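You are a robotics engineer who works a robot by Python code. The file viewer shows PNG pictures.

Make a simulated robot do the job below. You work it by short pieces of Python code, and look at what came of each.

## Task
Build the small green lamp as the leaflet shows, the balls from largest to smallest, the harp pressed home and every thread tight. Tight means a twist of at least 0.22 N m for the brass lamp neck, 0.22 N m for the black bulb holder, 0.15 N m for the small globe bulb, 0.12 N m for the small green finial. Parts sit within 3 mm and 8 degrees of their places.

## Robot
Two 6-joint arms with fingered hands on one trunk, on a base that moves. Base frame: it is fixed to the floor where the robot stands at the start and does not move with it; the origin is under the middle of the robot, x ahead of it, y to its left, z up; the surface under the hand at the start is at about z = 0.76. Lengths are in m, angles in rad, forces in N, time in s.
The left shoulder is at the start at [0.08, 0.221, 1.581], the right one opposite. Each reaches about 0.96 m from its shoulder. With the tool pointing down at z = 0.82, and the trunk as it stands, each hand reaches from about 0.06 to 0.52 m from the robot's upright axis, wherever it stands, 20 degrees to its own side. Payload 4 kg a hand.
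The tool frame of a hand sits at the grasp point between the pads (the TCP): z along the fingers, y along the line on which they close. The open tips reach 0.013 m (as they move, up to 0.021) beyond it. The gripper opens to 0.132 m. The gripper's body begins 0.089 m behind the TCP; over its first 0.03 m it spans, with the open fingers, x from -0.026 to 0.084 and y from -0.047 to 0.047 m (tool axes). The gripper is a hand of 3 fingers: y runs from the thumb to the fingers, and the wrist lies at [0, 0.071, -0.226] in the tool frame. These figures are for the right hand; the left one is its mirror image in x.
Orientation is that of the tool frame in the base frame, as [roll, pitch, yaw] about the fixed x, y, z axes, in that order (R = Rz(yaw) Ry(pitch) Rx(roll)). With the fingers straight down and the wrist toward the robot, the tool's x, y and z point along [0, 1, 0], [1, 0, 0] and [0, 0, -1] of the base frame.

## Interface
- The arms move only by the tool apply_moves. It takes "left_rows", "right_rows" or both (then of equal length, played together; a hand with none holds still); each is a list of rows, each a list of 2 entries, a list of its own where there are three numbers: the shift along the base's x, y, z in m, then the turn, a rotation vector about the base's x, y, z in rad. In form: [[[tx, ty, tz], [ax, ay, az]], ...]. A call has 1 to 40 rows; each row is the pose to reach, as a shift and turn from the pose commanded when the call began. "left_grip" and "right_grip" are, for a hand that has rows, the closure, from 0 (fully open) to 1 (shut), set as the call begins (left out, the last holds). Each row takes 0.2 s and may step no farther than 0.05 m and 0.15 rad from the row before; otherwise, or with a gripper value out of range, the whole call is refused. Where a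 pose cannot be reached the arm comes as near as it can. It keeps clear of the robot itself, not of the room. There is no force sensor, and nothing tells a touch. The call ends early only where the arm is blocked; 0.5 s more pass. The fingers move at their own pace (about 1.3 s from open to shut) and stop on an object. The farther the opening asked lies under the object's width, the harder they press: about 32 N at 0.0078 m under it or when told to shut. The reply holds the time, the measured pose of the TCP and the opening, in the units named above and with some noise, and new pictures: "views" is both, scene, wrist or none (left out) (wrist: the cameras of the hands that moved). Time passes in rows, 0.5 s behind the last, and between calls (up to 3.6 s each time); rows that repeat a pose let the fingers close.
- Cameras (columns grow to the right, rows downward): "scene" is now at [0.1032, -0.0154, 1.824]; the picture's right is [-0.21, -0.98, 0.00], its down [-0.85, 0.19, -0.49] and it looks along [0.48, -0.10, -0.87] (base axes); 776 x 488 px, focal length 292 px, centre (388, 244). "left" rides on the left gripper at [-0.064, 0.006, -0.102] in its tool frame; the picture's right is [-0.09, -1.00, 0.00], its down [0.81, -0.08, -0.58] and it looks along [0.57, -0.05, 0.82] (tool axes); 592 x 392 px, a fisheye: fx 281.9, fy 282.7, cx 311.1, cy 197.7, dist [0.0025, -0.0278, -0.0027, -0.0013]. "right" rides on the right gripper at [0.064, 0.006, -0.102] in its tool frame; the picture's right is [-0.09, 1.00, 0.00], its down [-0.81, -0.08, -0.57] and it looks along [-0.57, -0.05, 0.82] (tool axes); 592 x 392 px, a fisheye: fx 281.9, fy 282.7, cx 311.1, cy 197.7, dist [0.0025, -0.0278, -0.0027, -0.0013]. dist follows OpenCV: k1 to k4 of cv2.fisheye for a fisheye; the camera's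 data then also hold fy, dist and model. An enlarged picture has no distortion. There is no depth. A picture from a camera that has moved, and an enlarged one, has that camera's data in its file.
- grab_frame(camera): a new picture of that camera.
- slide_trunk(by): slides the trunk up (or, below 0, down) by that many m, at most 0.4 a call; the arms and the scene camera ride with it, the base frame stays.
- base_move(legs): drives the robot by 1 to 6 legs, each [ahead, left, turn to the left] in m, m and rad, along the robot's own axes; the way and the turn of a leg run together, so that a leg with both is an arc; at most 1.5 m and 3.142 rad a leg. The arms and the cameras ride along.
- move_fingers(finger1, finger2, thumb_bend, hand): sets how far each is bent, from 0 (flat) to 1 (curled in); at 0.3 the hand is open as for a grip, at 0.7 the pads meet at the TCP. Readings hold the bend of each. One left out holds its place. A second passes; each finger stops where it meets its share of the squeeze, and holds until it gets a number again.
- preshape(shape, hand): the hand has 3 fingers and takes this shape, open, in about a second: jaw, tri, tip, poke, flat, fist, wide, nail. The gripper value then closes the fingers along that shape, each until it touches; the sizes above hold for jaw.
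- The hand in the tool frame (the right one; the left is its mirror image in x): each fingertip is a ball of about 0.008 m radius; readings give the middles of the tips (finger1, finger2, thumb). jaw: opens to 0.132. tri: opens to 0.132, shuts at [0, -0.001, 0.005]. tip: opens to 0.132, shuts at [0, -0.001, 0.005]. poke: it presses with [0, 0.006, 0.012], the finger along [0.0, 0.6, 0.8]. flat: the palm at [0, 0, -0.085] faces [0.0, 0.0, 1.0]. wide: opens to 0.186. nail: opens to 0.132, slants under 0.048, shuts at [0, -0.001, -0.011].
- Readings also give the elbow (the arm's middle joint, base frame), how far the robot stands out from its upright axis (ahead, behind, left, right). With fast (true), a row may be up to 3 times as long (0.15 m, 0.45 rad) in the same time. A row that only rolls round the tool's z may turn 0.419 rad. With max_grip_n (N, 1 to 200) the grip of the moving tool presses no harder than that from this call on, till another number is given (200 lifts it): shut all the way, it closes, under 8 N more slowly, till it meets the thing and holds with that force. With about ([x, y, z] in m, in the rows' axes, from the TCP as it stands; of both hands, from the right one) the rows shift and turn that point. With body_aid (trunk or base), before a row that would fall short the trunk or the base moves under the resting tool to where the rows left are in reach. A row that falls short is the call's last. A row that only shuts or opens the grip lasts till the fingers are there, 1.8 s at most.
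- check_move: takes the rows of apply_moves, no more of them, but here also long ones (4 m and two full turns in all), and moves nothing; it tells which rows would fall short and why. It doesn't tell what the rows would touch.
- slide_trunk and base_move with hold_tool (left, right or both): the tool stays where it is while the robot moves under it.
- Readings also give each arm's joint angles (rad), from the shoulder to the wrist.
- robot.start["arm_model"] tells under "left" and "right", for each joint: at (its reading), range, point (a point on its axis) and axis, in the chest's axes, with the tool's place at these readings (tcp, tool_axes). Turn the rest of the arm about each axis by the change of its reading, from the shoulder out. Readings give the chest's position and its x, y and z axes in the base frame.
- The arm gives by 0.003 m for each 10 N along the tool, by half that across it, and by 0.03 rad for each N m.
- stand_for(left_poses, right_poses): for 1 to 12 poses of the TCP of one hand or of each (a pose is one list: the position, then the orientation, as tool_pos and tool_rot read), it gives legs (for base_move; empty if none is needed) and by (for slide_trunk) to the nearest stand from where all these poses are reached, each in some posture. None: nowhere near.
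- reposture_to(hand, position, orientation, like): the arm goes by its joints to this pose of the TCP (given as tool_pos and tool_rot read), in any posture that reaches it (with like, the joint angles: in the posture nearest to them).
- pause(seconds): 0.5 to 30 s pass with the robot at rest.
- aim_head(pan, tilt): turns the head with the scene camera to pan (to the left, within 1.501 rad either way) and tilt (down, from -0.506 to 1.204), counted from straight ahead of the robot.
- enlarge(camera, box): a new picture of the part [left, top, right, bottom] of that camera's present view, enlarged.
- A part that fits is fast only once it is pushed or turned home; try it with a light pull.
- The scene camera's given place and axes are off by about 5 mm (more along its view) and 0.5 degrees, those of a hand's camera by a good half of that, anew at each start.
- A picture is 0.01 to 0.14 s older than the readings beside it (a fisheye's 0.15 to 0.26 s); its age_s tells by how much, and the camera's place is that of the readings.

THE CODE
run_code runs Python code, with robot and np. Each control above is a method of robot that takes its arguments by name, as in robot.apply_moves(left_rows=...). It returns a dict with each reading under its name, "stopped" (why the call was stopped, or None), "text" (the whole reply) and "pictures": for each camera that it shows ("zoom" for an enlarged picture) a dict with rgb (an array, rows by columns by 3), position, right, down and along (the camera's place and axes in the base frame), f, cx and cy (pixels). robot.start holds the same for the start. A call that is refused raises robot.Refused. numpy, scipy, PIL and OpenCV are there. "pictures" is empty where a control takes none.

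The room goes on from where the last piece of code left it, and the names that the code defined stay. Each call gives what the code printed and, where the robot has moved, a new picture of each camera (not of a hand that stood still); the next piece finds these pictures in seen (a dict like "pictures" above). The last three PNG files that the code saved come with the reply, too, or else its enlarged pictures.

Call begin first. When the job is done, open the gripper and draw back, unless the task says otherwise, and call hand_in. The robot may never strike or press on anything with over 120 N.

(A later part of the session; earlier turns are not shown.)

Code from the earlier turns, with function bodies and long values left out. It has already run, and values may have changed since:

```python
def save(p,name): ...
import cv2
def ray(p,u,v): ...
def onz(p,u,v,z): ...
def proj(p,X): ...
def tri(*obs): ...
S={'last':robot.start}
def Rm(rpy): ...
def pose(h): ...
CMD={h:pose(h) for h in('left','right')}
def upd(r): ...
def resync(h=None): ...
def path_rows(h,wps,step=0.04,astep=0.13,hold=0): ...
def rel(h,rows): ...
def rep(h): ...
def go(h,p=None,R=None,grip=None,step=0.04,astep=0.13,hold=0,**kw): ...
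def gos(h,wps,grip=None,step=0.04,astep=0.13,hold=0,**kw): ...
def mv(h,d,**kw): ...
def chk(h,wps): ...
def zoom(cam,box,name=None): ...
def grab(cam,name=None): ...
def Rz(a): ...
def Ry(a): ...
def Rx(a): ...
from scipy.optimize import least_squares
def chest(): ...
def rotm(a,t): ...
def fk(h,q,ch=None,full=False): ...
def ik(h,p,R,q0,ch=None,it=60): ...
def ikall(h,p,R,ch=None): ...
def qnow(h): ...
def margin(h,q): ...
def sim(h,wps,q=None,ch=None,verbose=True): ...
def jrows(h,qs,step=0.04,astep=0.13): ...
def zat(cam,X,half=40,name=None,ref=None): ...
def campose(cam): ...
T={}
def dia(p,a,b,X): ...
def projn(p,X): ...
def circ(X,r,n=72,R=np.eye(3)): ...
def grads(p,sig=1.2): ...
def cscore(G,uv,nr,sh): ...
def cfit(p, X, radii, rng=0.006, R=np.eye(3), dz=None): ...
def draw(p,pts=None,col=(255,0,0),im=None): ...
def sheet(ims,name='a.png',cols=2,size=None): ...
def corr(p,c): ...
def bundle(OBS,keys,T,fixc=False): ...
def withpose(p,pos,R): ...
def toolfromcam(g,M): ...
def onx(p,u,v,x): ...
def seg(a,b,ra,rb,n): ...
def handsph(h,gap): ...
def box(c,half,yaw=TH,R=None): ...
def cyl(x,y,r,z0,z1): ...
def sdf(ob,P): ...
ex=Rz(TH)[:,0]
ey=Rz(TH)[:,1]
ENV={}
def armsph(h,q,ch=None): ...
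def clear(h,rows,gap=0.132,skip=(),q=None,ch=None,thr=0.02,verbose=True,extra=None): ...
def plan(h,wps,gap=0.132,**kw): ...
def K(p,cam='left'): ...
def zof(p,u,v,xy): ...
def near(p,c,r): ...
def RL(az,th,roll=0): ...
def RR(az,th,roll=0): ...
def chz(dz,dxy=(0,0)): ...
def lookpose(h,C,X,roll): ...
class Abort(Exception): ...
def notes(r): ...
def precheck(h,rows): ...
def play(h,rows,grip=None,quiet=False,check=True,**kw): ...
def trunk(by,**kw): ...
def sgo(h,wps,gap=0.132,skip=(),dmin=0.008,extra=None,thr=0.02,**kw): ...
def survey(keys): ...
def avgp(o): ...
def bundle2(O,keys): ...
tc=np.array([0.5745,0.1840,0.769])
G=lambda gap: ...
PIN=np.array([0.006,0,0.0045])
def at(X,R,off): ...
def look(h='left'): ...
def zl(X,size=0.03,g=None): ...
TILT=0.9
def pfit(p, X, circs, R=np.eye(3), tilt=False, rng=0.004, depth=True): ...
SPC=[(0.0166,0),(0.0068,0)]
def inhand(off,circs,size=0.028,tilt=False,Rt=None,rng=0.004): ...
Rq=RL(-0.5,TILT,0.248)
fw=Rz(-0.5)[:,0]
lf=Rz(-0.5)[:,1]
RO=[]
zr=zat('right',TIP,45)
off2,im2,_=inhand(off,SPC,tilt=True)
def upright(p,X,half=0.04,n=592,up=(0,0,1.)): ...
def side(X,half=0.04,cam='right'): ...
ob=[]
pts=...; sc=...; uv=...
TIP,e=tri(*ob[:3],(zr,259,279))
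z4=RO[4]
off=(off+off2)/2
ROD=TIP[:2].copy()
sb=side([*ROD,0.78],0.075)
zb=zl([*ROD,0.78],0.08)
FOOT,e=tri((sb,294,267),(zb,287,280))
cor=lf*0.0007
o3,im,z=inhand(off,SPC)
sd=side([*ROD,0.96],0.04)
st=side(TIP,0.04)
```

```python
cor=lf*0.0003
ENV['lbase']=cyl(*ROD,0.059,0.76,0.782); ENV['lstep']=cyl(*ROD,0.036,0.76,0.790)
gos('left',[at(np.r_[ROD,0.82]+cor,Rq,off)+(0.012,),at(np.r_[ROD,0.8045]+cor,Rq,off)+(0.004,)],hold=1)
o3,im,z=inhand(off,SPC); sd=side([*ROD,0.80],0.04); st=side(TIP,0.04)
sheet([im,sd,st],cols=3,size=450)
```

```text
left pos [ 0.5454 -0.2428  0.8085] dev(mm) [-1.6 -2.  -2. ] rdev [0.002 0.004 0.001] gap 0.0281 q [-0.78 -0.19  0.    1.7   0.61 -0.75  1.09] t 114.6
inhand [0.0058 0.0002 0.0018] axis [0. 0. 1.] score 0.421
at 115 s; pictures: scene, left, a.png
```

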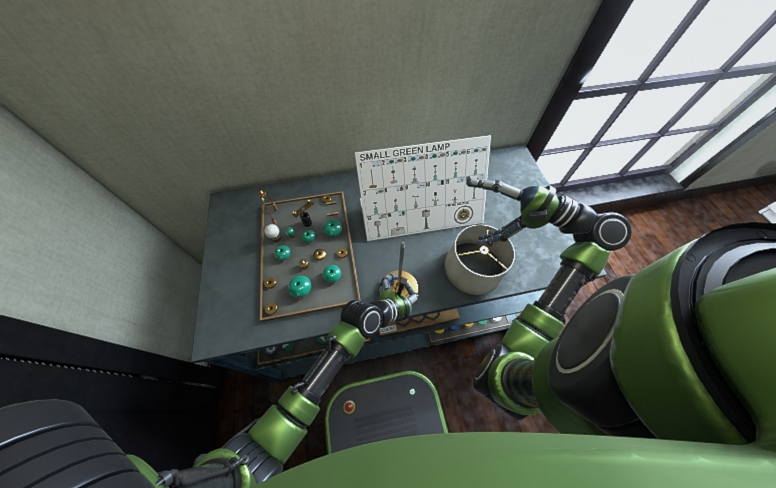

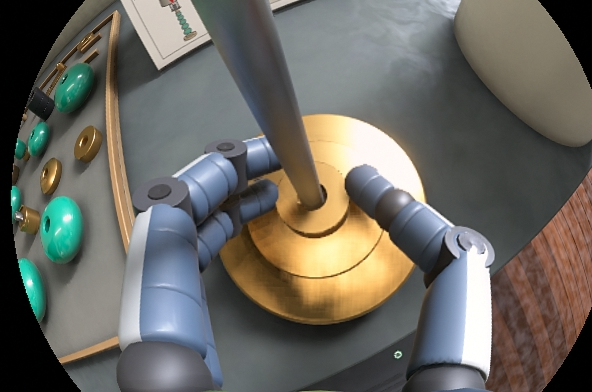

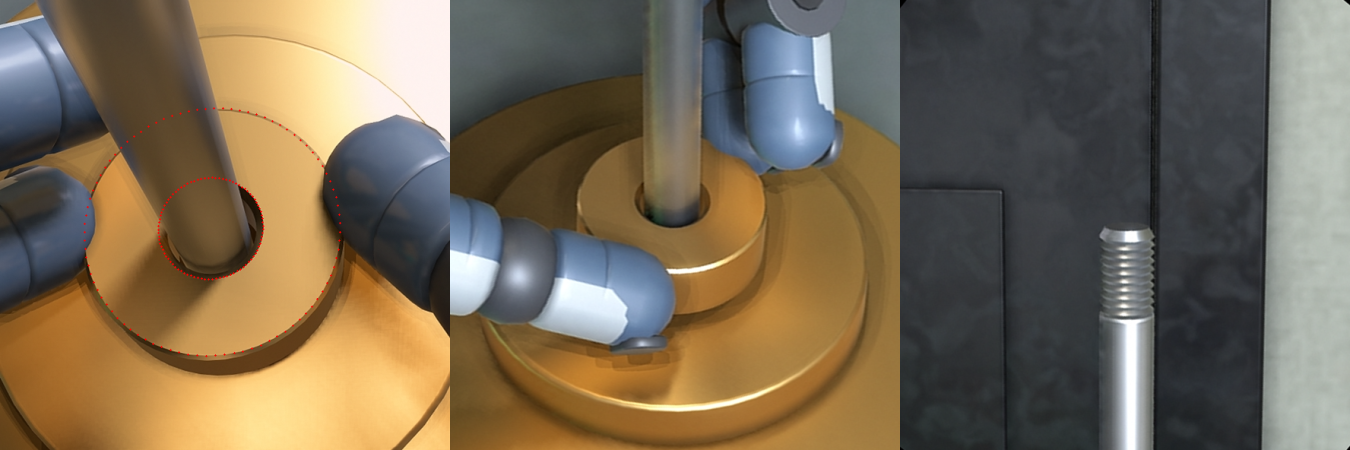

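```python
mv('left',[0,0,-0.0015],quiet=True)
go('left',grip=G(0.055),hold=2,quiet=True)
del ENV['s_NR']; ENV['stack']=cyl(*ROD,0.017,0.79,0.802)
p=CMD['left'][0]
sgo('left',[(p+[0,0,0.012],None,0.01),(p-fw*0.05+[0,0,0.05],None)],gap=0.055)
sd=side([*ROD,0.80],0.04)
BOFF=np.array([0,0.002,0.004])
Rb=RL(-0.1,TILT); B=np.r_[T['b1'][:2],0.7895]
print(plan('left',[at(B+[0,0,0.09],Rb,BOFF),at(B,Rb,BOFF)],0.088)['d'])
sgo('left',[at([0.58,-0.05,0.89],Rb,BOFF),at(B+[0,0,0.08],Rb,BOFF),at(B+[0,0,0.045],Rb,BOFF)],gap=0.09,grip=G(0.09),hold=2)
z=zl(T['b1'],0.04); uv,sc,pts=cfit(z,T['b1'],[0.0074]); print(onz(z,*uv,0.811),T['b1'],sc)
sheet([sd,draw(z,pts)])
```

```text
end q [-0.83 -0.32  0.    1.95  0.5  -0.82  1.25] margin 0.62 jump 0.05 close: {'rod': (0.0141, 'cam', 1), 'lbase': (0.0157, 'tip', 0), 'lstep': (0.0077, 'tip', 0), 'stack': (0.0106, 'tip', 0)}
Traceback (most recent call last):
  File "code42", line 6, in <module>
    sgo('left',[(p+[0,0,0.012],None,0.01),(p-fw*0.05+[0,0,0.05],None)],gap=0.055)
    ~~~^^^^^^^^^^^^^^^^^^^^^^^^^^^^^^^^^^^^^^^^^^^^^^^^^^^^^^^^^^^^^^^^^^^^^^^^^^
  File "code29", line 24, in sgo
    if not c or c['d']<dmin or c['jump']>0.5: raise Abort('plan not clear')
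                                              ^^^^^^^^^^^^^^^^^^^^^^^^^^^^^
Abort: plan not clear
at 117 s; pictures: scene, left
```

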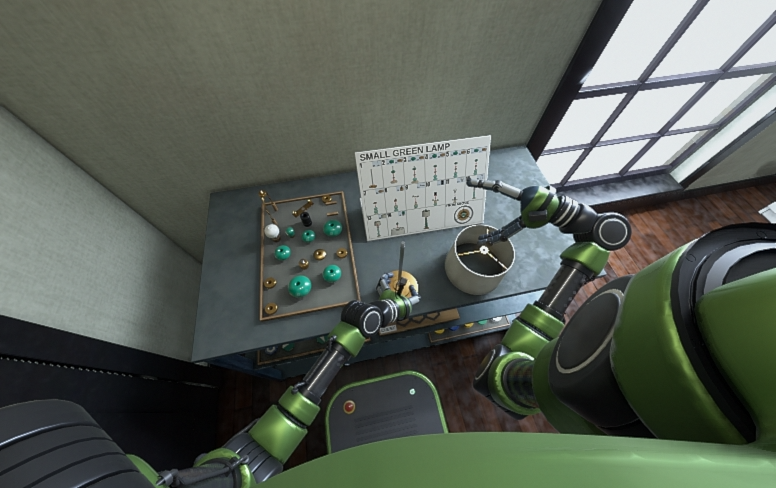

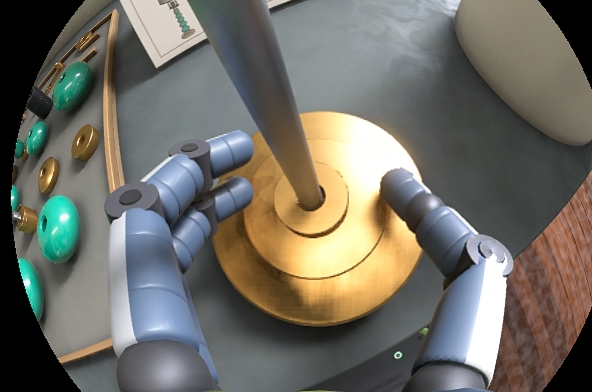

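```python
sgo('left',[(p+[0,0,0.012],None,0.01),(p-fw*0.05+[0,0,0.05],None)],gap=0.055,dmin=0.004)
sd=side([*ROD,0.80],0.04)
BOFF=np.array([0,0.002,0.004])
Rb=RL(-0.1,TILT); B=np.r_[T['b1'][:2],0.7895]
sgo('left',[at([0.56,-0.08,0.89],Rb,BOFF),at(B+[0,0,0.08],Rb,BOFF),at(B+[0,0,0.045],Rb,BOFF)],gap=0.09,grip=G(0.09),hold=2)
plan('left',[at(B,Rb,BOFF)],0.088)
z=zl(T['b1'],0.04); uv,sc,pts=cfit(z,T['b1'],[0.0074]); print(onz(z,*uv,0.811),T['b1'],sc)
sheet([sd,draw(z,pts)])
```

```text
end q [-0.83 -0.32  0.    1.95  0.5  -0.82  1.25] margin 0.62 jump 0.05 close: {'rod': (0.0141, 'cam', 1), 'lbase': (0.0157, 'tip', 0), 'lstep': (0.0077, 'tip', 0), 'stack': (0.0106, 'tip', 0)}
left pos [ 0.5016 -0.2177  0.8558] dev(mm) [-1.5 -0.9 -3.2] rdev [0.    0.005 0.001] gap 0.0548 q [-0.85 -0.32  0.    1.95  0.49 -0.81  1.26] t 118.0
end q [ 0.12 -0.39  0.    1.89  1.01 -0.99  0.75] margin 0.44 jump 0.12 close: {'b1': (0.0117, 'tip', 23)}
left pos [0.6346 0.0507 0.8378] dev(mm) [-1.5 -0.2  0.8] rdev [ 0.004  0.003 -0.002] gap 0.0886 q [ 0.12 -0.4   0.    1.92  1.01 -0.99  0.75] t 120.8
end q [ 0.12 -0.36  0.    1.74  1.09 -0.92  0.62] margin 0.72 jump 0.07 close: {'table': (0.0075, 'tip', 2), 'b1': (0.0068, 'finger', 2), 'b3': (0.0172, 'tip', 1), 'floor': (0.0045, 'tip', 2)}
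[0.6388 0.0523 0.811 ] [0.6394 0.0526 0.8117] 0.38460981275336625
at 121 s; pictures: scene, left, a.png
```

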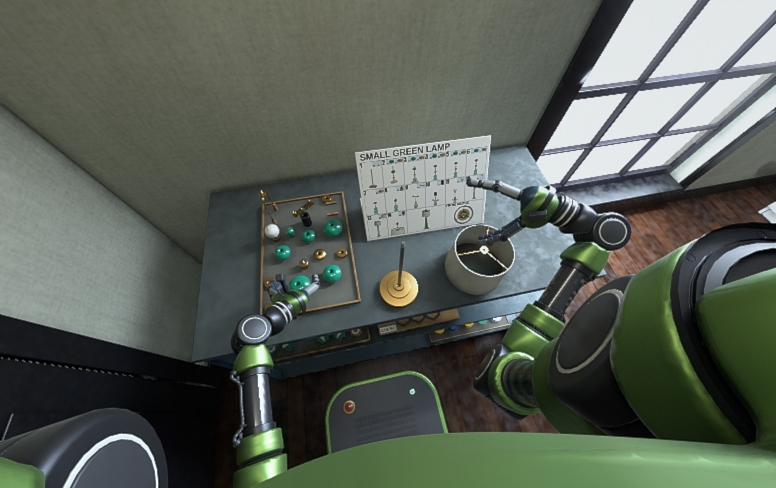

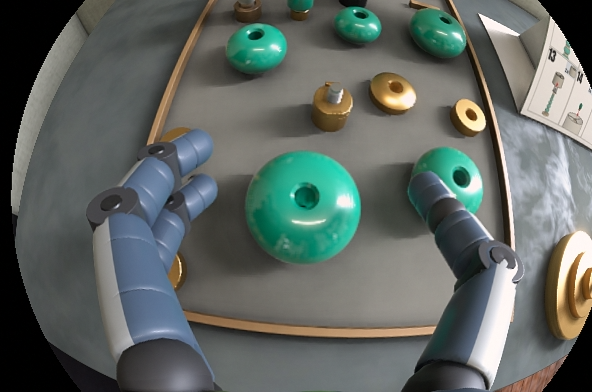

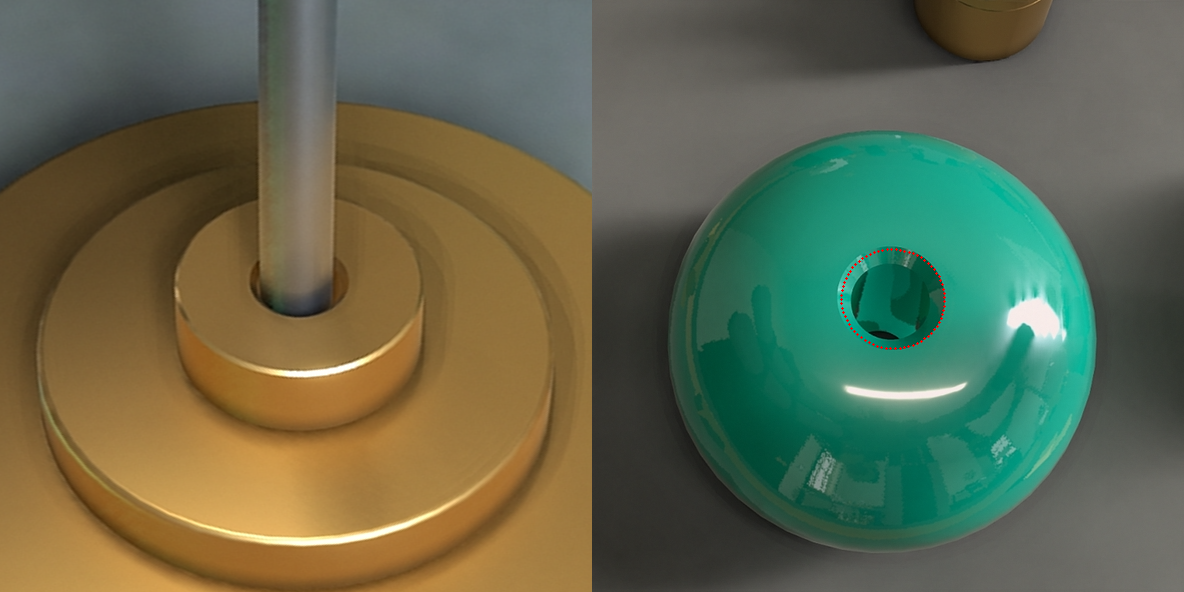

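```python
B=np.array([0.639,0.0524,0.7897])
gos('left',[at(B,Rb,BOFF)],step=0.012,hold=1,grip=G(0.086))
z0=zl(B,0.05)
r=go('left',grip=1.0,hold=4,max_grip_n=16); print(r['left_fingertips'],r['left_bend'])
z1=zl(B,0.05)
r=mv('left',[0,0,0.03],step=0.008,hold=1); print(r['left_fingertips'])
z2=zl(B+[0,0,0.03],0.05)
sheet([z0,z1,z2,side(B+[0,0,0.03],0.06)])
```

```text
left pos [0.6351 0.0496 0.7925] dev(mm) [-0.6 -1.1  0.3] rdev [ 0.002  0.003 -0.001] gap 0.0855 q [ 0.12 -0.38  0.    1.76  1.09 -0.92  0.62] t 122.0
left pos [0.635  0.0496 0.7921] dev(mm) [-0.7 -1.1 -0.1] rdev [ 0.004  0.005 -0.002] gap 0.0613 q [ 0.12 -0.37  0.    1.76  1.09 -0.92  0.62] t 124.2
[[-0.0117, 0.0409, 0.0052], [0.0118, 0.0394, 0.0043], [0.0008, -0.0377, 0.0042]] [0.5, 0.51, 0.52]
left pos [0.6341 0.0513 0.8217] dev(mm) [-1.6  0.6 -0.5] rdev [ 0.004  0.005 -0.002] gap 0.0613 q [ 0.12 -0.39  0.    1.86  1.03 -0.97  0.71] t 125.5
[[-0.0117, 0.0409, 0.0052], [0.0118, 0.0394, 0.0043], [0.0008, -0.0377, 0.0042]]
at 126 s; pictures: scene, left, a.png
```

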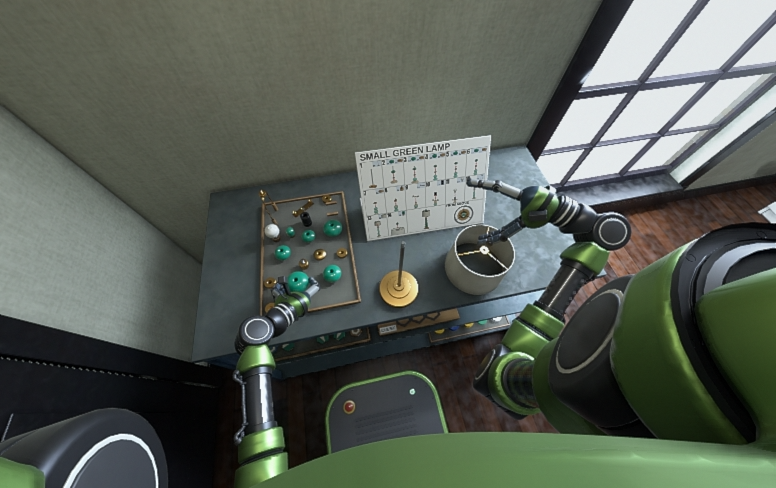

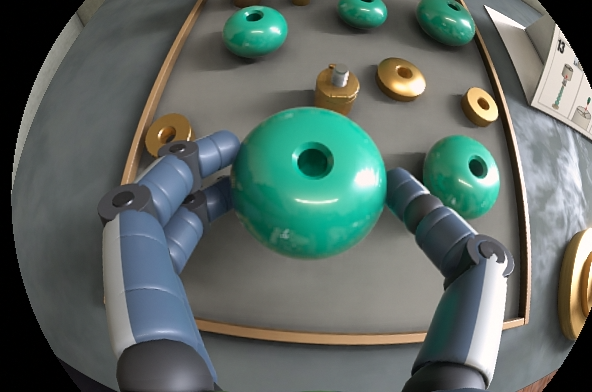

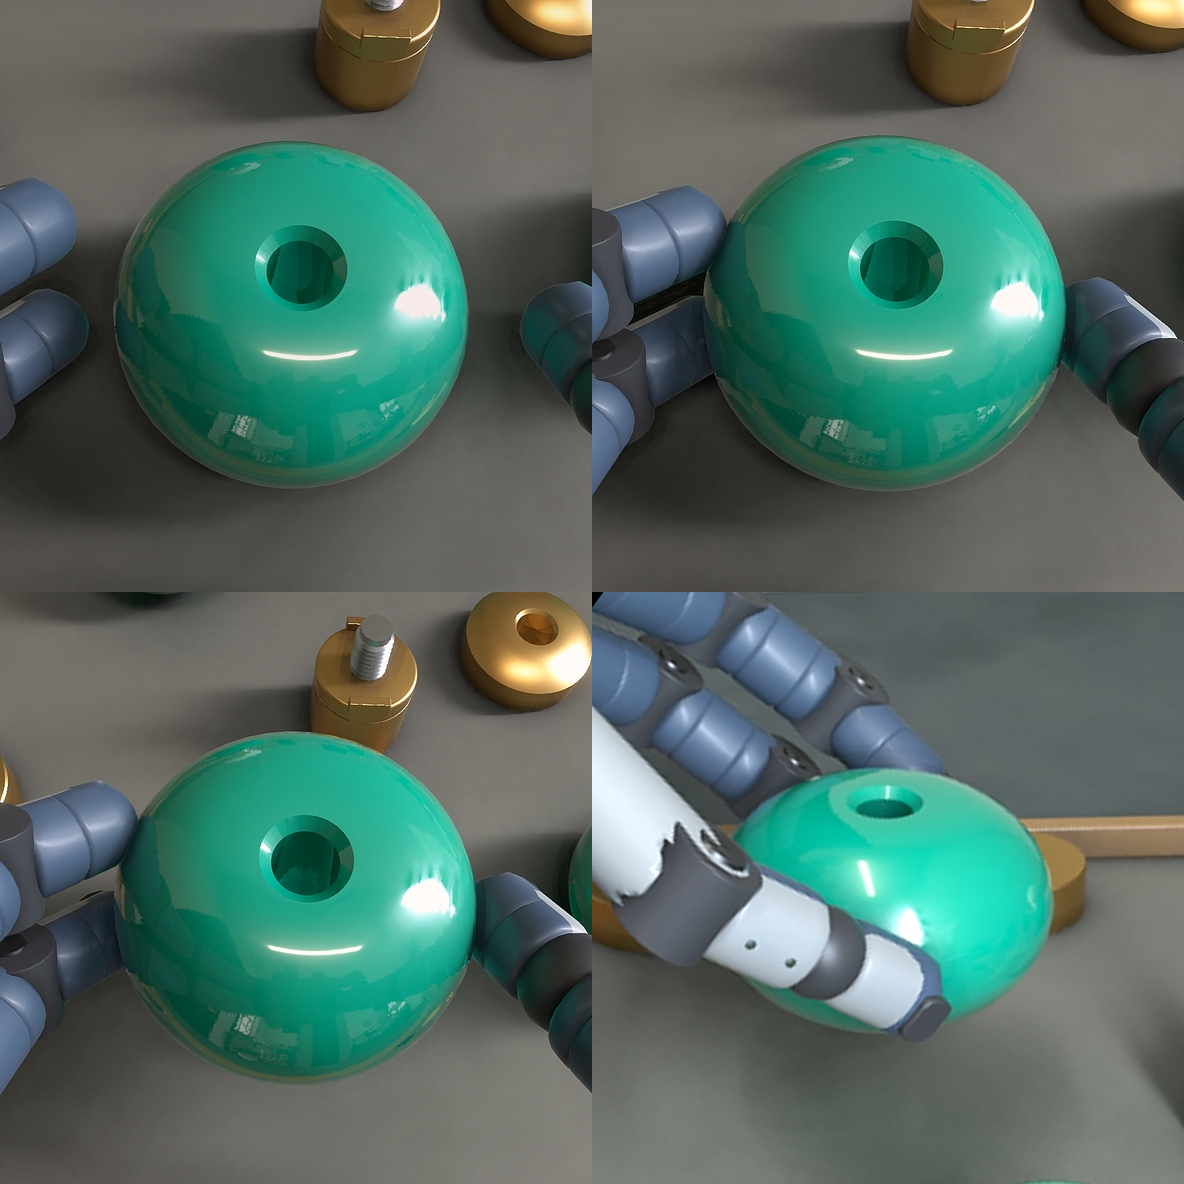

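```python
def gmask(p):
    im=np.asarray(p['rgb']).astype(int); m=((im[...,1]-im[...,0]>18)&(im[...,1]-im[...,2]>0)).astype(np.uint8)
    return cv2.morphologyEx(m,cv2.MORPH_OPEN,np.ones((3,3)))
def silh(p,c,a,b,n=90,R=np.eye(3)):
    Sx=R@np.diag([a,a,b]); e=np.linalg.solve(Sx,np.array(p['position'])-c); d=np.linalg.norm(e); u=e/d
    v=np.cross(u,[0.3,0.9,0.1]);v/=np.linalg.norm(v);w=np.cross(u,v); t=np.linspace(0,2*np.pi,n,endpoint=False)
    P=u/d+np.sqrt(1-1/d**2)*(np.outer(np.cos(t),v)+np.outer(np.sin(t),w)); return projn(p,P@Sx.T+c)
def bfit(p,c,a,b,free='pos'):
    m=gmask(p); cs,_=cv2.findContours(m,cv2.RETR_EXTERNAL,cv2.CHAIN_APPROX_NONE); pts=np.vstack([x[:,0] for x in cs]).astype(float)
    from scipy.spatial import cKDTree
    tr=cKDTree(pts); c=np.array(c,float)
    def par(x): return (c+x[:3]*1e-3,a,b) if free=='pos' else (c+np.array([x[0],x[1],0])*1e-3,a+x[2]*1e-3,b+(x[3]*1e-3 if len(x)>3 else 0))
    x=np.zeros(3)
    for it,fs in enumerate((8,4,2,1,1)):
        U=silh(p,*par(x)); dd,j=tr.query(U); t=np.roll(U,-1,0)-np.roll(U,1,0); nn=np.stack([t[:,1],-t[:,0]],1); nn/=np.linalg.norm(nn,axis=1)[:,None]
        x=least_squares(lambda x:((silh(p,*par(x))-pts[j])*nn).sum(1),x,loss='cauchy',f_scale=fs).x
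    return par(x)+(silh(p,*par(x)),float(np.median(dd)))
def ballpose(z,c,a,b,hh):
    c,a,b,U,e=bfit(z,c,a,b); uv,sc,pts=cfit(z,c+[0,0,hh],[0.0078],0.004); o,d=ray(z,*uv)
    tt=np.dot(c-o,d); h2=np.sum((o+tt*d-c)**2); top=o+(tt-np.sqrt(max(hh**2-h2,0)))*d; ax=(top-c)/hh
    return c,ax,draw(z,pts,(255,255,0),draw(z,U)),e
c0,a_,b_,U,e=bfit(z0,[0.639,0.0524,0.789],0.035,0.0235,'size'); print(c0,a_,b_,e)
ims=[]
for zz,c in((z0,c0),(z1,c0),(z2,c0+[0,0,0.03])):
    c,ax,im,e=ballpose(zz,c,a_,b_,0.022); print(c,ax,e); ims.append(im)
def inball(off,a,b,hh):
    g=look(); p,R=S['tp']; z=zl(p+R@off,a*1.4,g); c,ax,im,e=ballpose(z,p+R@off,a,b,hh); o=R.T@(c-p); print('ball',o,'axis',ax,'e',round(e,2)); return o,R.T@ax,im
Rq=RL(-0.5,TILT)
held=np.array([np.r_[BOFF,0.035]])
sgo('left',[at(B+[0,0,0.10],Rb,BOFF),at([0.60,-0.11,1.11],RL(-0.35,TILT),BOFF),at(TIP+[0,0,0.05],Rq,BOFF)],gap=0.06,extra=held,dmin=0.005,hold=2)
off,axt,im=inball(BOFF,a_,b_,0.022); ims.append(im); sheet(ims)
```

```text
[0.6391 0.052  0.789 ] 0.03398693097116026 0.0235 0.5184259854957576
[0.6391 0.052  0.789 ] [-0.0255  0.0315  0.9992] 0.5165947542598377
[0.6386 0.0518 0.7916] [-0.0286  0.0303  0.9991] 0.6180337048551277
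[0.6382 0.0522 0.8205] [-0.0154  0.0319  0.9994] 0.9179505574406475
end q [-0.78 -0.    0.    2.4   0.39 -1.39  1.75] margin 0.04 jump 0.05 close: {'rod': (0.015, 'held', 33), 'b1': (-0.015, 'held', 0)}
Traceback (most recent call last):
  File "code45", line 31, in <module>
    sgo('left',[at(B+[0,0,0.10],Rb,BOFF),at([0.60,-0.11,1.11],RL(-0.35,TILT),BOFF),at(TIP+[0,0,0.05],Rq,BOFF)],gap=0.06,extra=held,dmin=0.005,hold=2)
    ~~~^^^^^^^^^^^^^^^^^^^^^^^^^^^^^^^^^^^^^^^^^^^^^^^^^^^^^^^^^^^^^^^^^^^^^^^^^^^^^^^^^^^^^^^^^^^^^^^^^^^^^^^^^^^^^^^^^^^^^^^^^^^^^^^^^^^^^^^^^^^^^^
  File "code29", line 24, in sgo
    if not c or c['d']<dmin or c['jump']>0.5: raise Abort('plan not clear')
                                              ^^^^^^^^^^^^^^^^^^^^^^^^^^^^^
Abort: plan not clear
at 126 s; pictures: none, as the robot has not moved
```

```python
del ENV['b1']
sgo('left',[at(B+[0,0,0.10],Rb,BOFF),at([0.60,-0.11,1.11],RL(-0.3,TILT),BOFF),at(TIP+[0,0,0.05],Rq,BOFF)],gap=0.06,extra=held,dmin=0.005,hold=2)
off,axt,im=inball(BOFF,a_,b_,0.022)
gos('left',[at(TIP+[0,0,0.028],Rq,off)],step=0.008,hold=2)
off,axt,im=inball(off,a_,b_,0.022)
sd=side(TIP+[0,0,0.02],0.05)
sheet([im,draw(sd,silh(sd,TIP+[0,0,0.028],a_,b_))])
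```

```text
end q [-0.78 -0.    0.    2.4   0.39 -1.39  1.75] margin 0.03 jump 0.05 close: {'rod': (0.015, 'held', 33)}
left pos [ 0.5407 -0.2395  1.1069] dev(mm) [-1.6  0.1 -2.8] rdev [ 0.008  0.004 -0.002] gap 0.0612 q [-0.79 -0.01  0.    2.42  0.37 -1.39  1.76] t 128.8
ball [-0.0014  0.002   0.0033] axis [0.0155 0.0092 0.9998] e 0.63
left pos [ 0.5402 -0.2405  1.0857] dev(mm) [-1.9 -1.  -0.4] rdev [ 0.008  0.004 -0.004] gap 0.0612 q [-0.8  -0.06  0.    2.38  0.38 -1.31  1.73] t 130.2
ball [-0.0014  0.002   0.0033] axis [0.0115 0.0103 0.9999] e 0.71
at 130 s; pictures: scene, left, a.png
```

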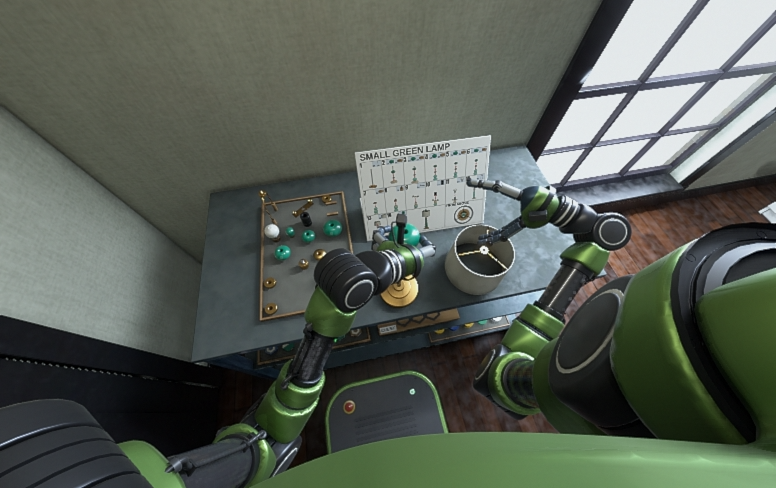

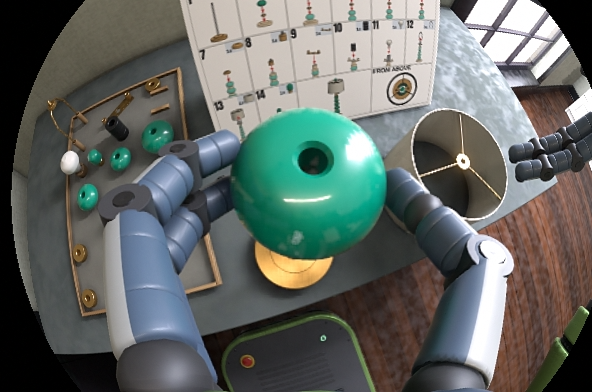

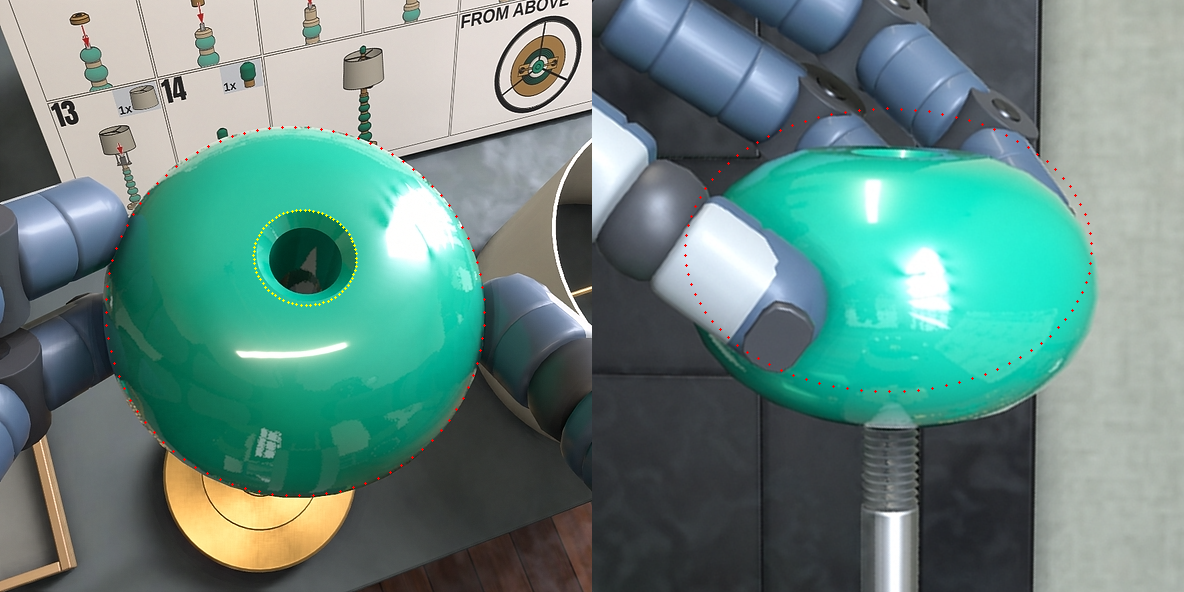

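```python
p,R=S['tp']; ft=np.array(S['last']['left_fingertips']); print('tips px',projn(sd,p+ft@R.T), sd['position'])
cor=np.array([-0.0006,0,0])
gos('left',[at(TIP+cor+[0,0,0.028],Rq,off),at(TIP+cor+[0,0,0.010],Rq,off)],step=0.003,hold=1)
o1,axt,im=inball(off,a_,b_,0.022); sd=side(TIP+[0,0,0.0],0.05)
ok=np.linalg.norm(o1-off)<0.002
if ok:
    gos('left',[at(TIP+cor+[0,0,-0.03],Rq,off)],step=0.005,hold=1)
    sd2=side(TIP+[0,0,-0.02],0.05); z=zl(TIP+[0,0,-0.02],0.045)
    sheet([im,sd,z,sd2])
else: sheet([im,sd])
```

```text
tips px [[422.9092 192.8014]
 [342.4989 287.4809]
 [158.2433 292.9528]] [ 0.5378 -0.535   1.1159]
left pos [ 0.5416 -0.24    1.0672] dev(mm) [ 0.2 -0.5 -0.9] rdev [ 0.008  0.004 -0.002] gap 0.061 q [-0.8  -0.09  0.    2.35  0.39 -1.26  1.71] t 132.0
ball [-0.0011  0.0022  0.0034] axis [ 0.0296 -0.0049  0.9995] e 0.84
left pos [ 0.5404 -0.2394  1.0267] dev(mm) [-1.   0.1 -1.4] rdev [ 0.005  0.003 -0.002] gap 0.061 q [-0.8  -0.15  0.    2.28  0.41 -1.13  1.65] t 134.0
at 134 s; pictures: scene, left, a.png
```

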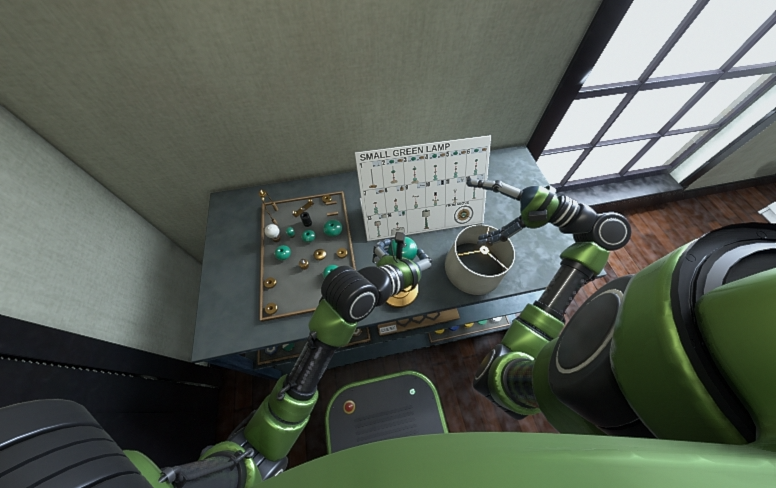

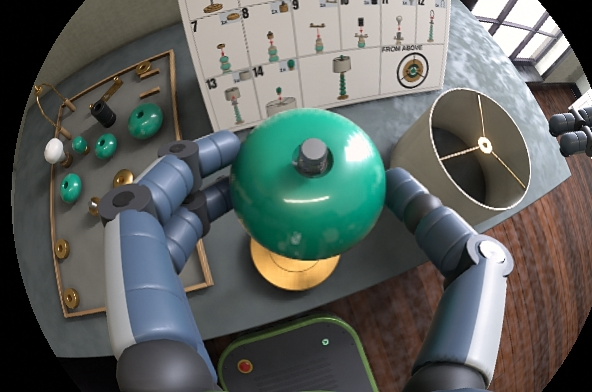

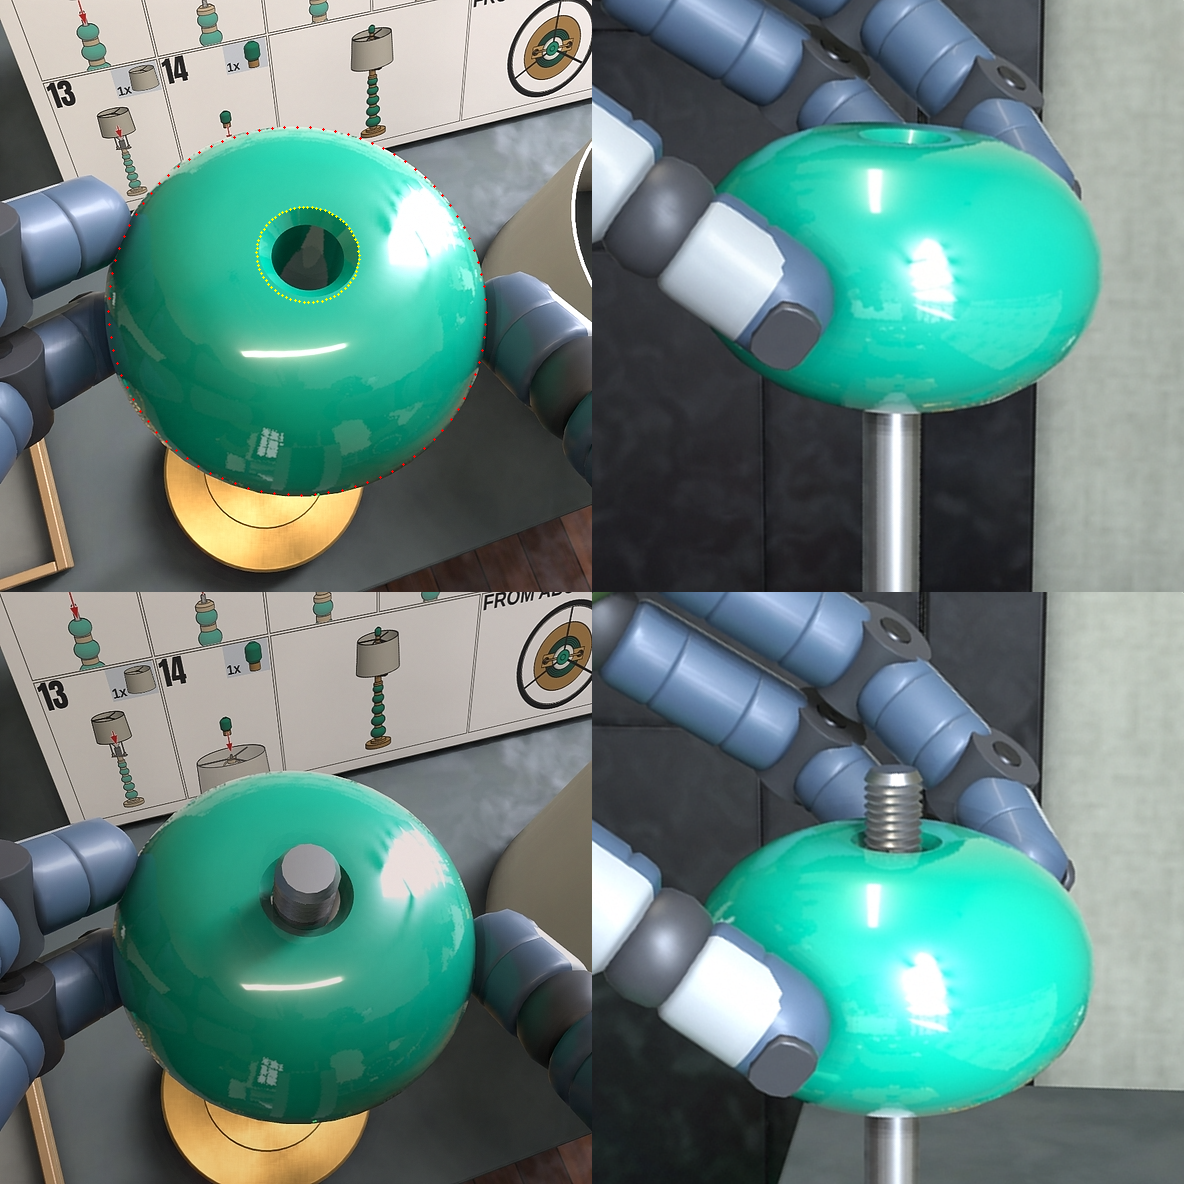

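```python
cor=np.array([-0.0003,0,0])
gos('left',[at(np.r_[ROD,0.85]+cor,Rq,off)+(0.01,),at(np.r_[ROD,0.830]+cor,Rq,off)+(0.004,)],hold=1)
o1,axt,im=inball(off,a_,b_,0.022); sd=side([*ROD,0.82],0.055); st=side(TIP,0.04)
sheet([im,draw(sd,silh(sd,np.r_[ROD,0.824],a_,b_)),st],cols=3,size=450)
```

```text
left pos [ 0.5409 -0.242   0.8309] dev(mm) [-0.8 -2.5 -0. ] rdev [ 0.005  0.003 -0.002] gap 0.0608 q [-0.8  -0.23  0.    1.76  0.67 -0.61  1.25] t 139.0
ball [-0.0014  0.0024  0.0034] axis [ 0.0135 -0.0016  0.9999] e 0.67
at 139 s; pictures: scene, left, a.png
```

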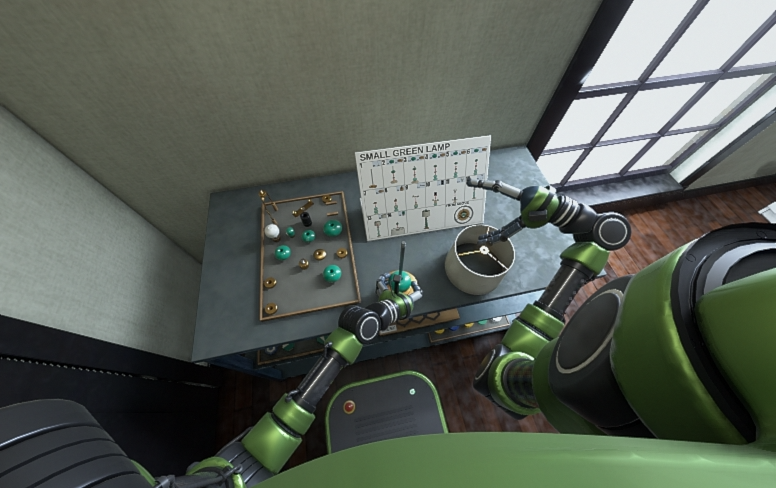

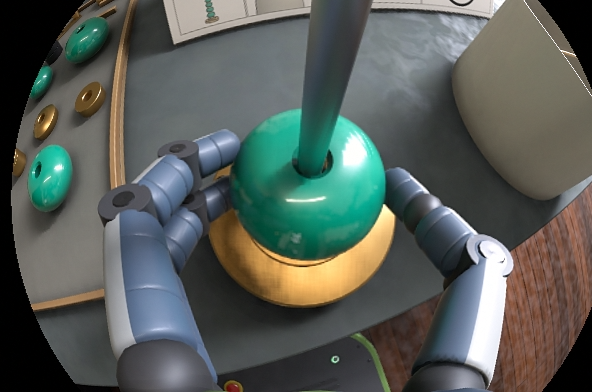

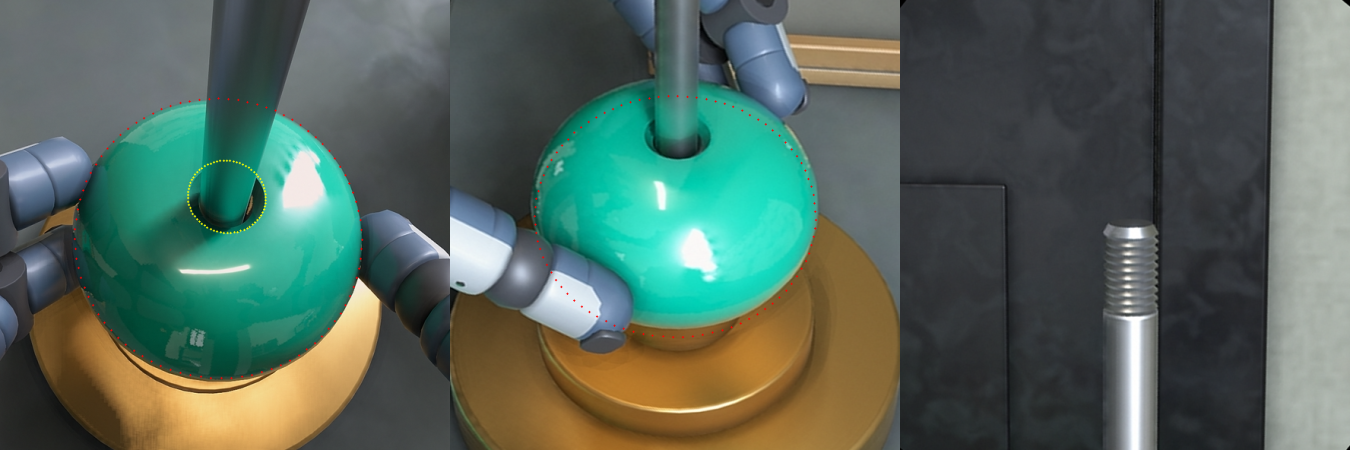

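```python
mv('left',[0,0,-0.0035],step=0.002,quiet=True)
go('left',grip=G(0.09),hold=2,quiet=True)
ENV['stack']=cyl(*ROD,0.034,0.79,0.846)
p=CMD['left'][0]
sgo('left',[(p+[0,0,0.01],None,0.01),(p-fw*0.065+[0,0,0.06],None)],gap=0.09,dmin=0.004)
sd=side([*ROD,0.82],0.055); sheet([sd])
print(zof(sd,296,190,ROD))
ENV['floor']=box(tc+ex*0.224-ey*0.149-[0,0,0.006],[0.224,0.149,0.004])
for az in(0.8,0.95,1.1,1.25):
    Rp=RL(az,TILT,0.248); X=np.r_[T['s_ML'][:2],0.7765]
    print(az); plan('left',[at([0.60,-0.06,0.90],RL(-0.1,TILT,0.248),PIN),at(X+[0,0,0.10],Rp,PIN),at(X,Rp,PIN)],0.044)
```

```text
end q [-0.89 -0.39  0.    2.05  0.48 -0.66  1.49] margin 0.52 jump 0.05 close: {'stack': (0.0087, 'finger', 0)}
left pos [ 0.4849 -0.209   0.8871] dev(mm) [ 0.2 -0.6 -0.3] rdev [ 0.006  0.005 -0.004] gap 0.0881 q [-0.91 -0.4   0.    2.05  0.45 -0.66  1.52] t 142.7
[ 0.546  -0.2394  0.8467]
0.8
end q [-0.12 -0.2   0.    1.63 -0.22 -0.52  2.16] margin 0.42 jump 0.06 close: {'table': (0.0036, 'tip', 34), 'rimL': (-0.0027, 'tip', 34), 's_NL': (0.0198, 'finger', 34), 's_ML': (0.0056, 'tip', 34), 'floor': (0.0006, 'tip', 34)}
0.95
end q [-0.19 -0.16  0.    1.59 -0.51 -0.6   2.54] margin 0.42 jump 0.08 close: {'table': (0.0036, 'tip', 34), 'rimL': (0.001, 'tip', 34), 's_NL': (0.0188, 'finger', 34), 's_ML': (0.0056, 'tip', 34), 'floor': (0.0006, 'tip', 34)}
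1.1
end q [-0.23 -0.1   0.    1.53 -0.69 -0.71  2.8 ] margin 0.2 jump 0.1 close: {'table': (0.0036, 'tip', 34), 'rimL': (0.005, 'tip', 34), 's_NL': (0.018, 'finger', 34), 's_ML': (0.0056, 'tip', 34), 'neck': (0.0176, 'thumb', 34), 'floor': (0.0006, 'tip', 34)}
1.25
end q [-0.27 -0.03  0.    1.46 -0.8  -0.83  2.99] margin 0.01 jump 0.11 close: {'table': (0.0036, 'tip', 36), 'rimL': (0.0094, 'tip', 36), 's_NL': (0.0191, 'finger', 36), 's_ML': (0.0056, 'tip', 36), 'b4': (0.0176, 'thumb', 36), 'neck': (0.0133, 'palm', 36), 'floor': (0.0006, 'tip', 36)}
at 143 s; pictures: scene, left, a.png
```

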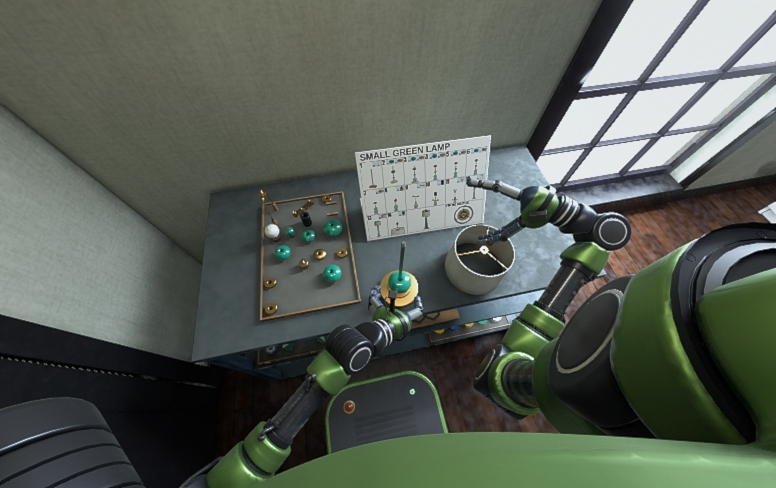

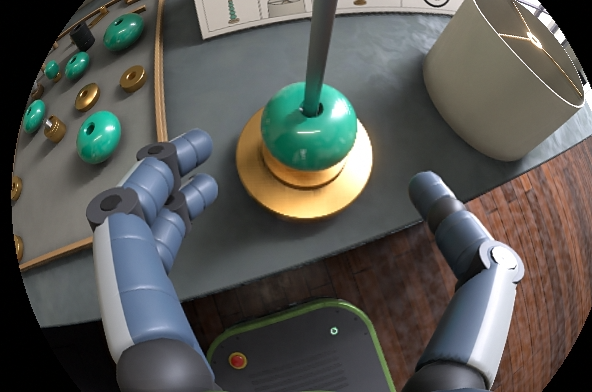

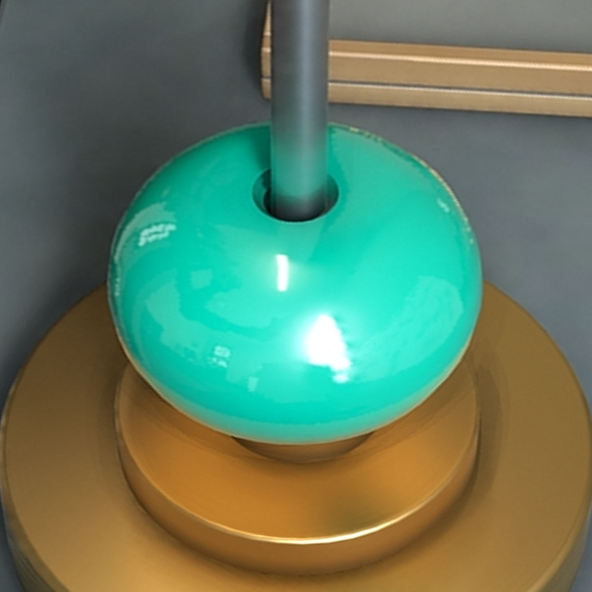

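```python
def pick_spacer(k,az,via=(),zp=0.7762,og=0.045):
    Rp=RL(az,TILT,0.248); X=np.r_[T[k][:2],zp]
    sgo('left',list(via)+[at(X+[0,0,0.09],Rp,PIN),at(X+[0,0,0.022],Rp,PIN)],gap=og,grip=G(og),hold=2,dmin=0.005)
    z=zl(T[k]); uv,sc,pts=cfit(z,T[k],[0.0166,0.0068]); Y=onz(z,*uv,0.779); print('seen',Y,T[k],round(sc,2))
    if np.linalg.norm(Y[:2]-T[k][:2])>0.004: sheet([draw(z,pts)]); raise Abort('moved?')
    X[:2]=0.6*Y[:2]+0.4*T[k][:2]
    sgo('left',[at(X,Rp,PIN)],gap=og,step=0.008,hold=1,dmin=-0.0015,thr=0.004)
    z0=zl(T[k],0.04)
    r=go('left',grip=G(0.027),hold=3,max_grip_n=20,quiet=True)
    r=mv('left',[0,0,0.022],step=0.007,hold=1); print(r['left_fingertips'])
    del ENV[k]
    off,im,_=inhand(PIN+Rp.T@np.array([0,0,0.002]),SPC,tilt=True); print('rel PIN',Rp@(off-PIN))
    sheet([z0,im]); return off
off=pick_spacer('s_ML',1.1,via=[at([0.60,-0.06,0.90],RL(-0.1,TILT,0.248),PIN)])
```

```text
end q [-0.23 -0.11  0.    1.61 -0.65 -0.76  2.74] margin 0.26 jump 0.1 close: {'rimL': (0.0172, 'tip', 32), 's_ML': (0.015, 'tip', 32)}
left pos [0.685  0.1408 0.8039] dev(mm) [-2.   0.2 -1.7] rdev [ 0.005  0.004 -0.001] gap 0.0448 q [-0.24 -0.12  0.    1.62 -0.65 -0.77  2.74] t 146.9
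seen [0.6856 0.1417 0.779 ] [0.6857 0.1412 0.7798] 0.41
end q [-0.23 -0.1   0.    1.53 -0.69 -0.71  2.8 ] margin 0.2 jump 0.05 close: {'table': (0.0032, 'tip', 1), 'floor': (0.0002, 'tip', 1)}
left pos [0.6864 0.14   0.7856] dev(mm) [-0.6 -0.9  2. ] rdev [ 0.002 -0.006 -0.001] gap 0.0448 q [-0.24 -0.11  0.    1.55 -0.7  -0.71  2.81] t 148.2
left pos [0.6841 0.1401 0.8054] dev(mm) [-2.9 -0.8 -0.2] rdev [ 0.004  0.004 -0.002] gap 0.029 q [-0.24 -0.13  0.    1.63 -0.65 -0.77  2.74] t 151.7
[[-0.0121, 0.02, 0.0043], [0.0122, 0.0217, 0.0047], [0.0, -0.0227, 0.0041]]
inhand [0.0031 0.0005 0.0055] axis [0.003  0.0048 1.    ] score 0.457
rel PIN [0.0014 0.0022 0.0016]
at 152 s; pictures: scene, left, a.png
```

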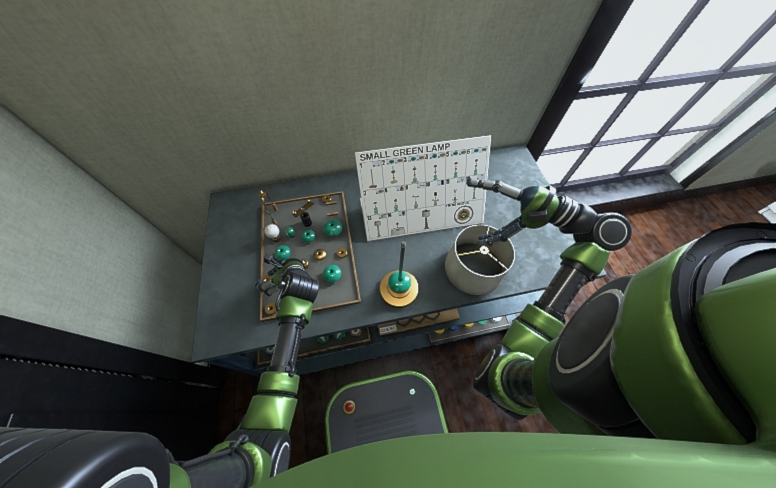

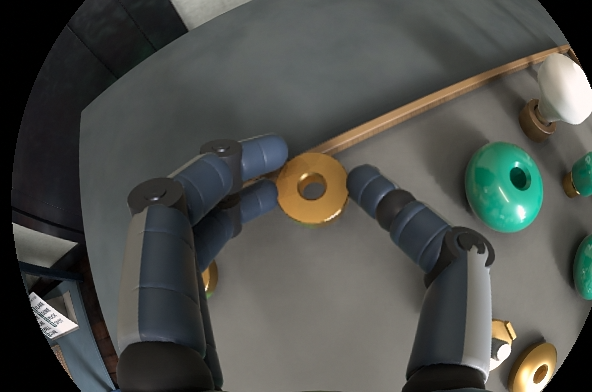

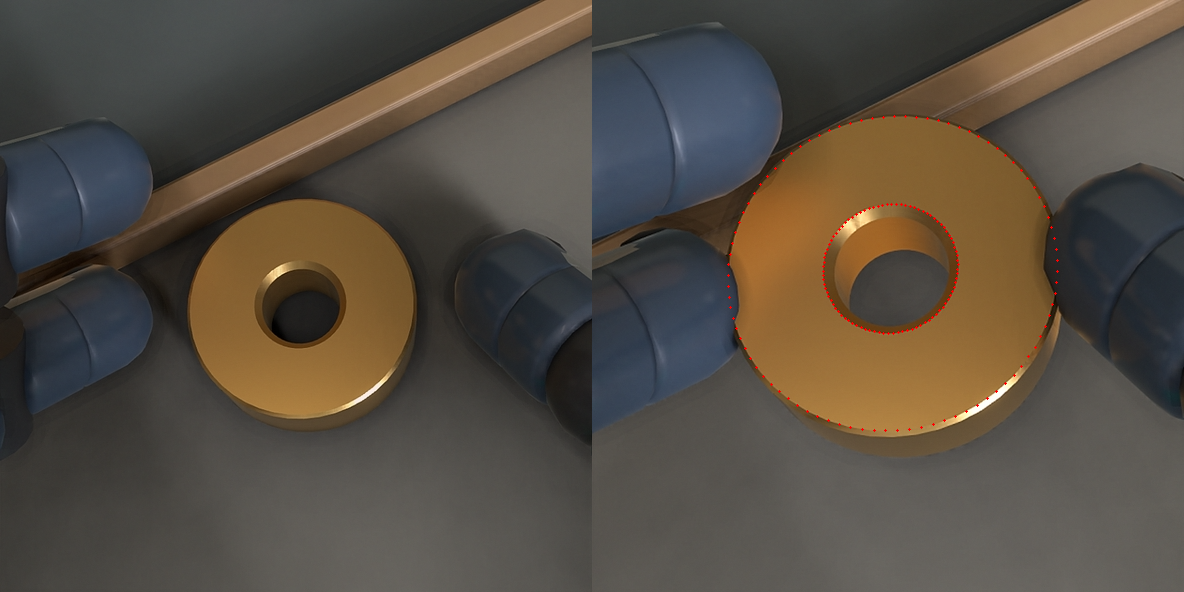

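```python
def hover_spacer(off,via=()):
    Rq=RL(-0.5,TILT,0.248)
    sgo('left',list(via)+[at([0.60,-0.11,1.09],RL(-0.25,TILT,0.248),PIN),at(TIP+[0,0,0.04],Rq,off)],gap=0.03,hold=1,dmin=0.005,extra=np.array([np.r_[PIN,0.017]]))
    off,im,_=inhand(off,SPC,tilt=True)
    gos('left',[at(TIP+[0,0,0.018],Rq,off)],step=0.008,hold=2)
    o3,im,z=inhand(off,SPC); sd=side(TIP+[0,0,0.005],0.03)
    sheet([draw(z,projn(z,circ(TIP,0.0038)),(0,255,0),im),sd]); return off,Rq
p,R=CMD['left']
off,Rq=hover_spacer(off,via=[(p+[0,0,0.09],None),at([0.66,0.02,0.98],RL(0.2,TILT,0.248),PIN)])
```

```text
end q [-0.77  0.04  0.    2.39  0.41 -1.57  1.56] margin 0.06 jump 0.09 close: {}
left pos [ 0.5409 -0.2408  1.1013] dev(mm) [-2.3 -1.5 -1.6] rdev [ 0.003 -0.    -0.002] gap 0.0262 q [-0.78  0.03  0.    2.4   0.4  -1.57  1.57] t 156.2
inhand [0.003  0.0013 0.0061] axis [0.0122 0.0123 0.9998] score 0.502
left pos [ 0.542  -0.2402  1.0811] dev(mm) [-0.3 -0.6  0.1] rdev [ 0.003  0.002 -0.002] gap 0.0276 q [-0.79 -0.02  0.    2.37  0.4  -1.49  1.54] t 157.7
inhand [0.003  0.001  0.0065] axis [0. 0. 1.] score 0.506
at 158 s; pictures: scene, left, a.png
```

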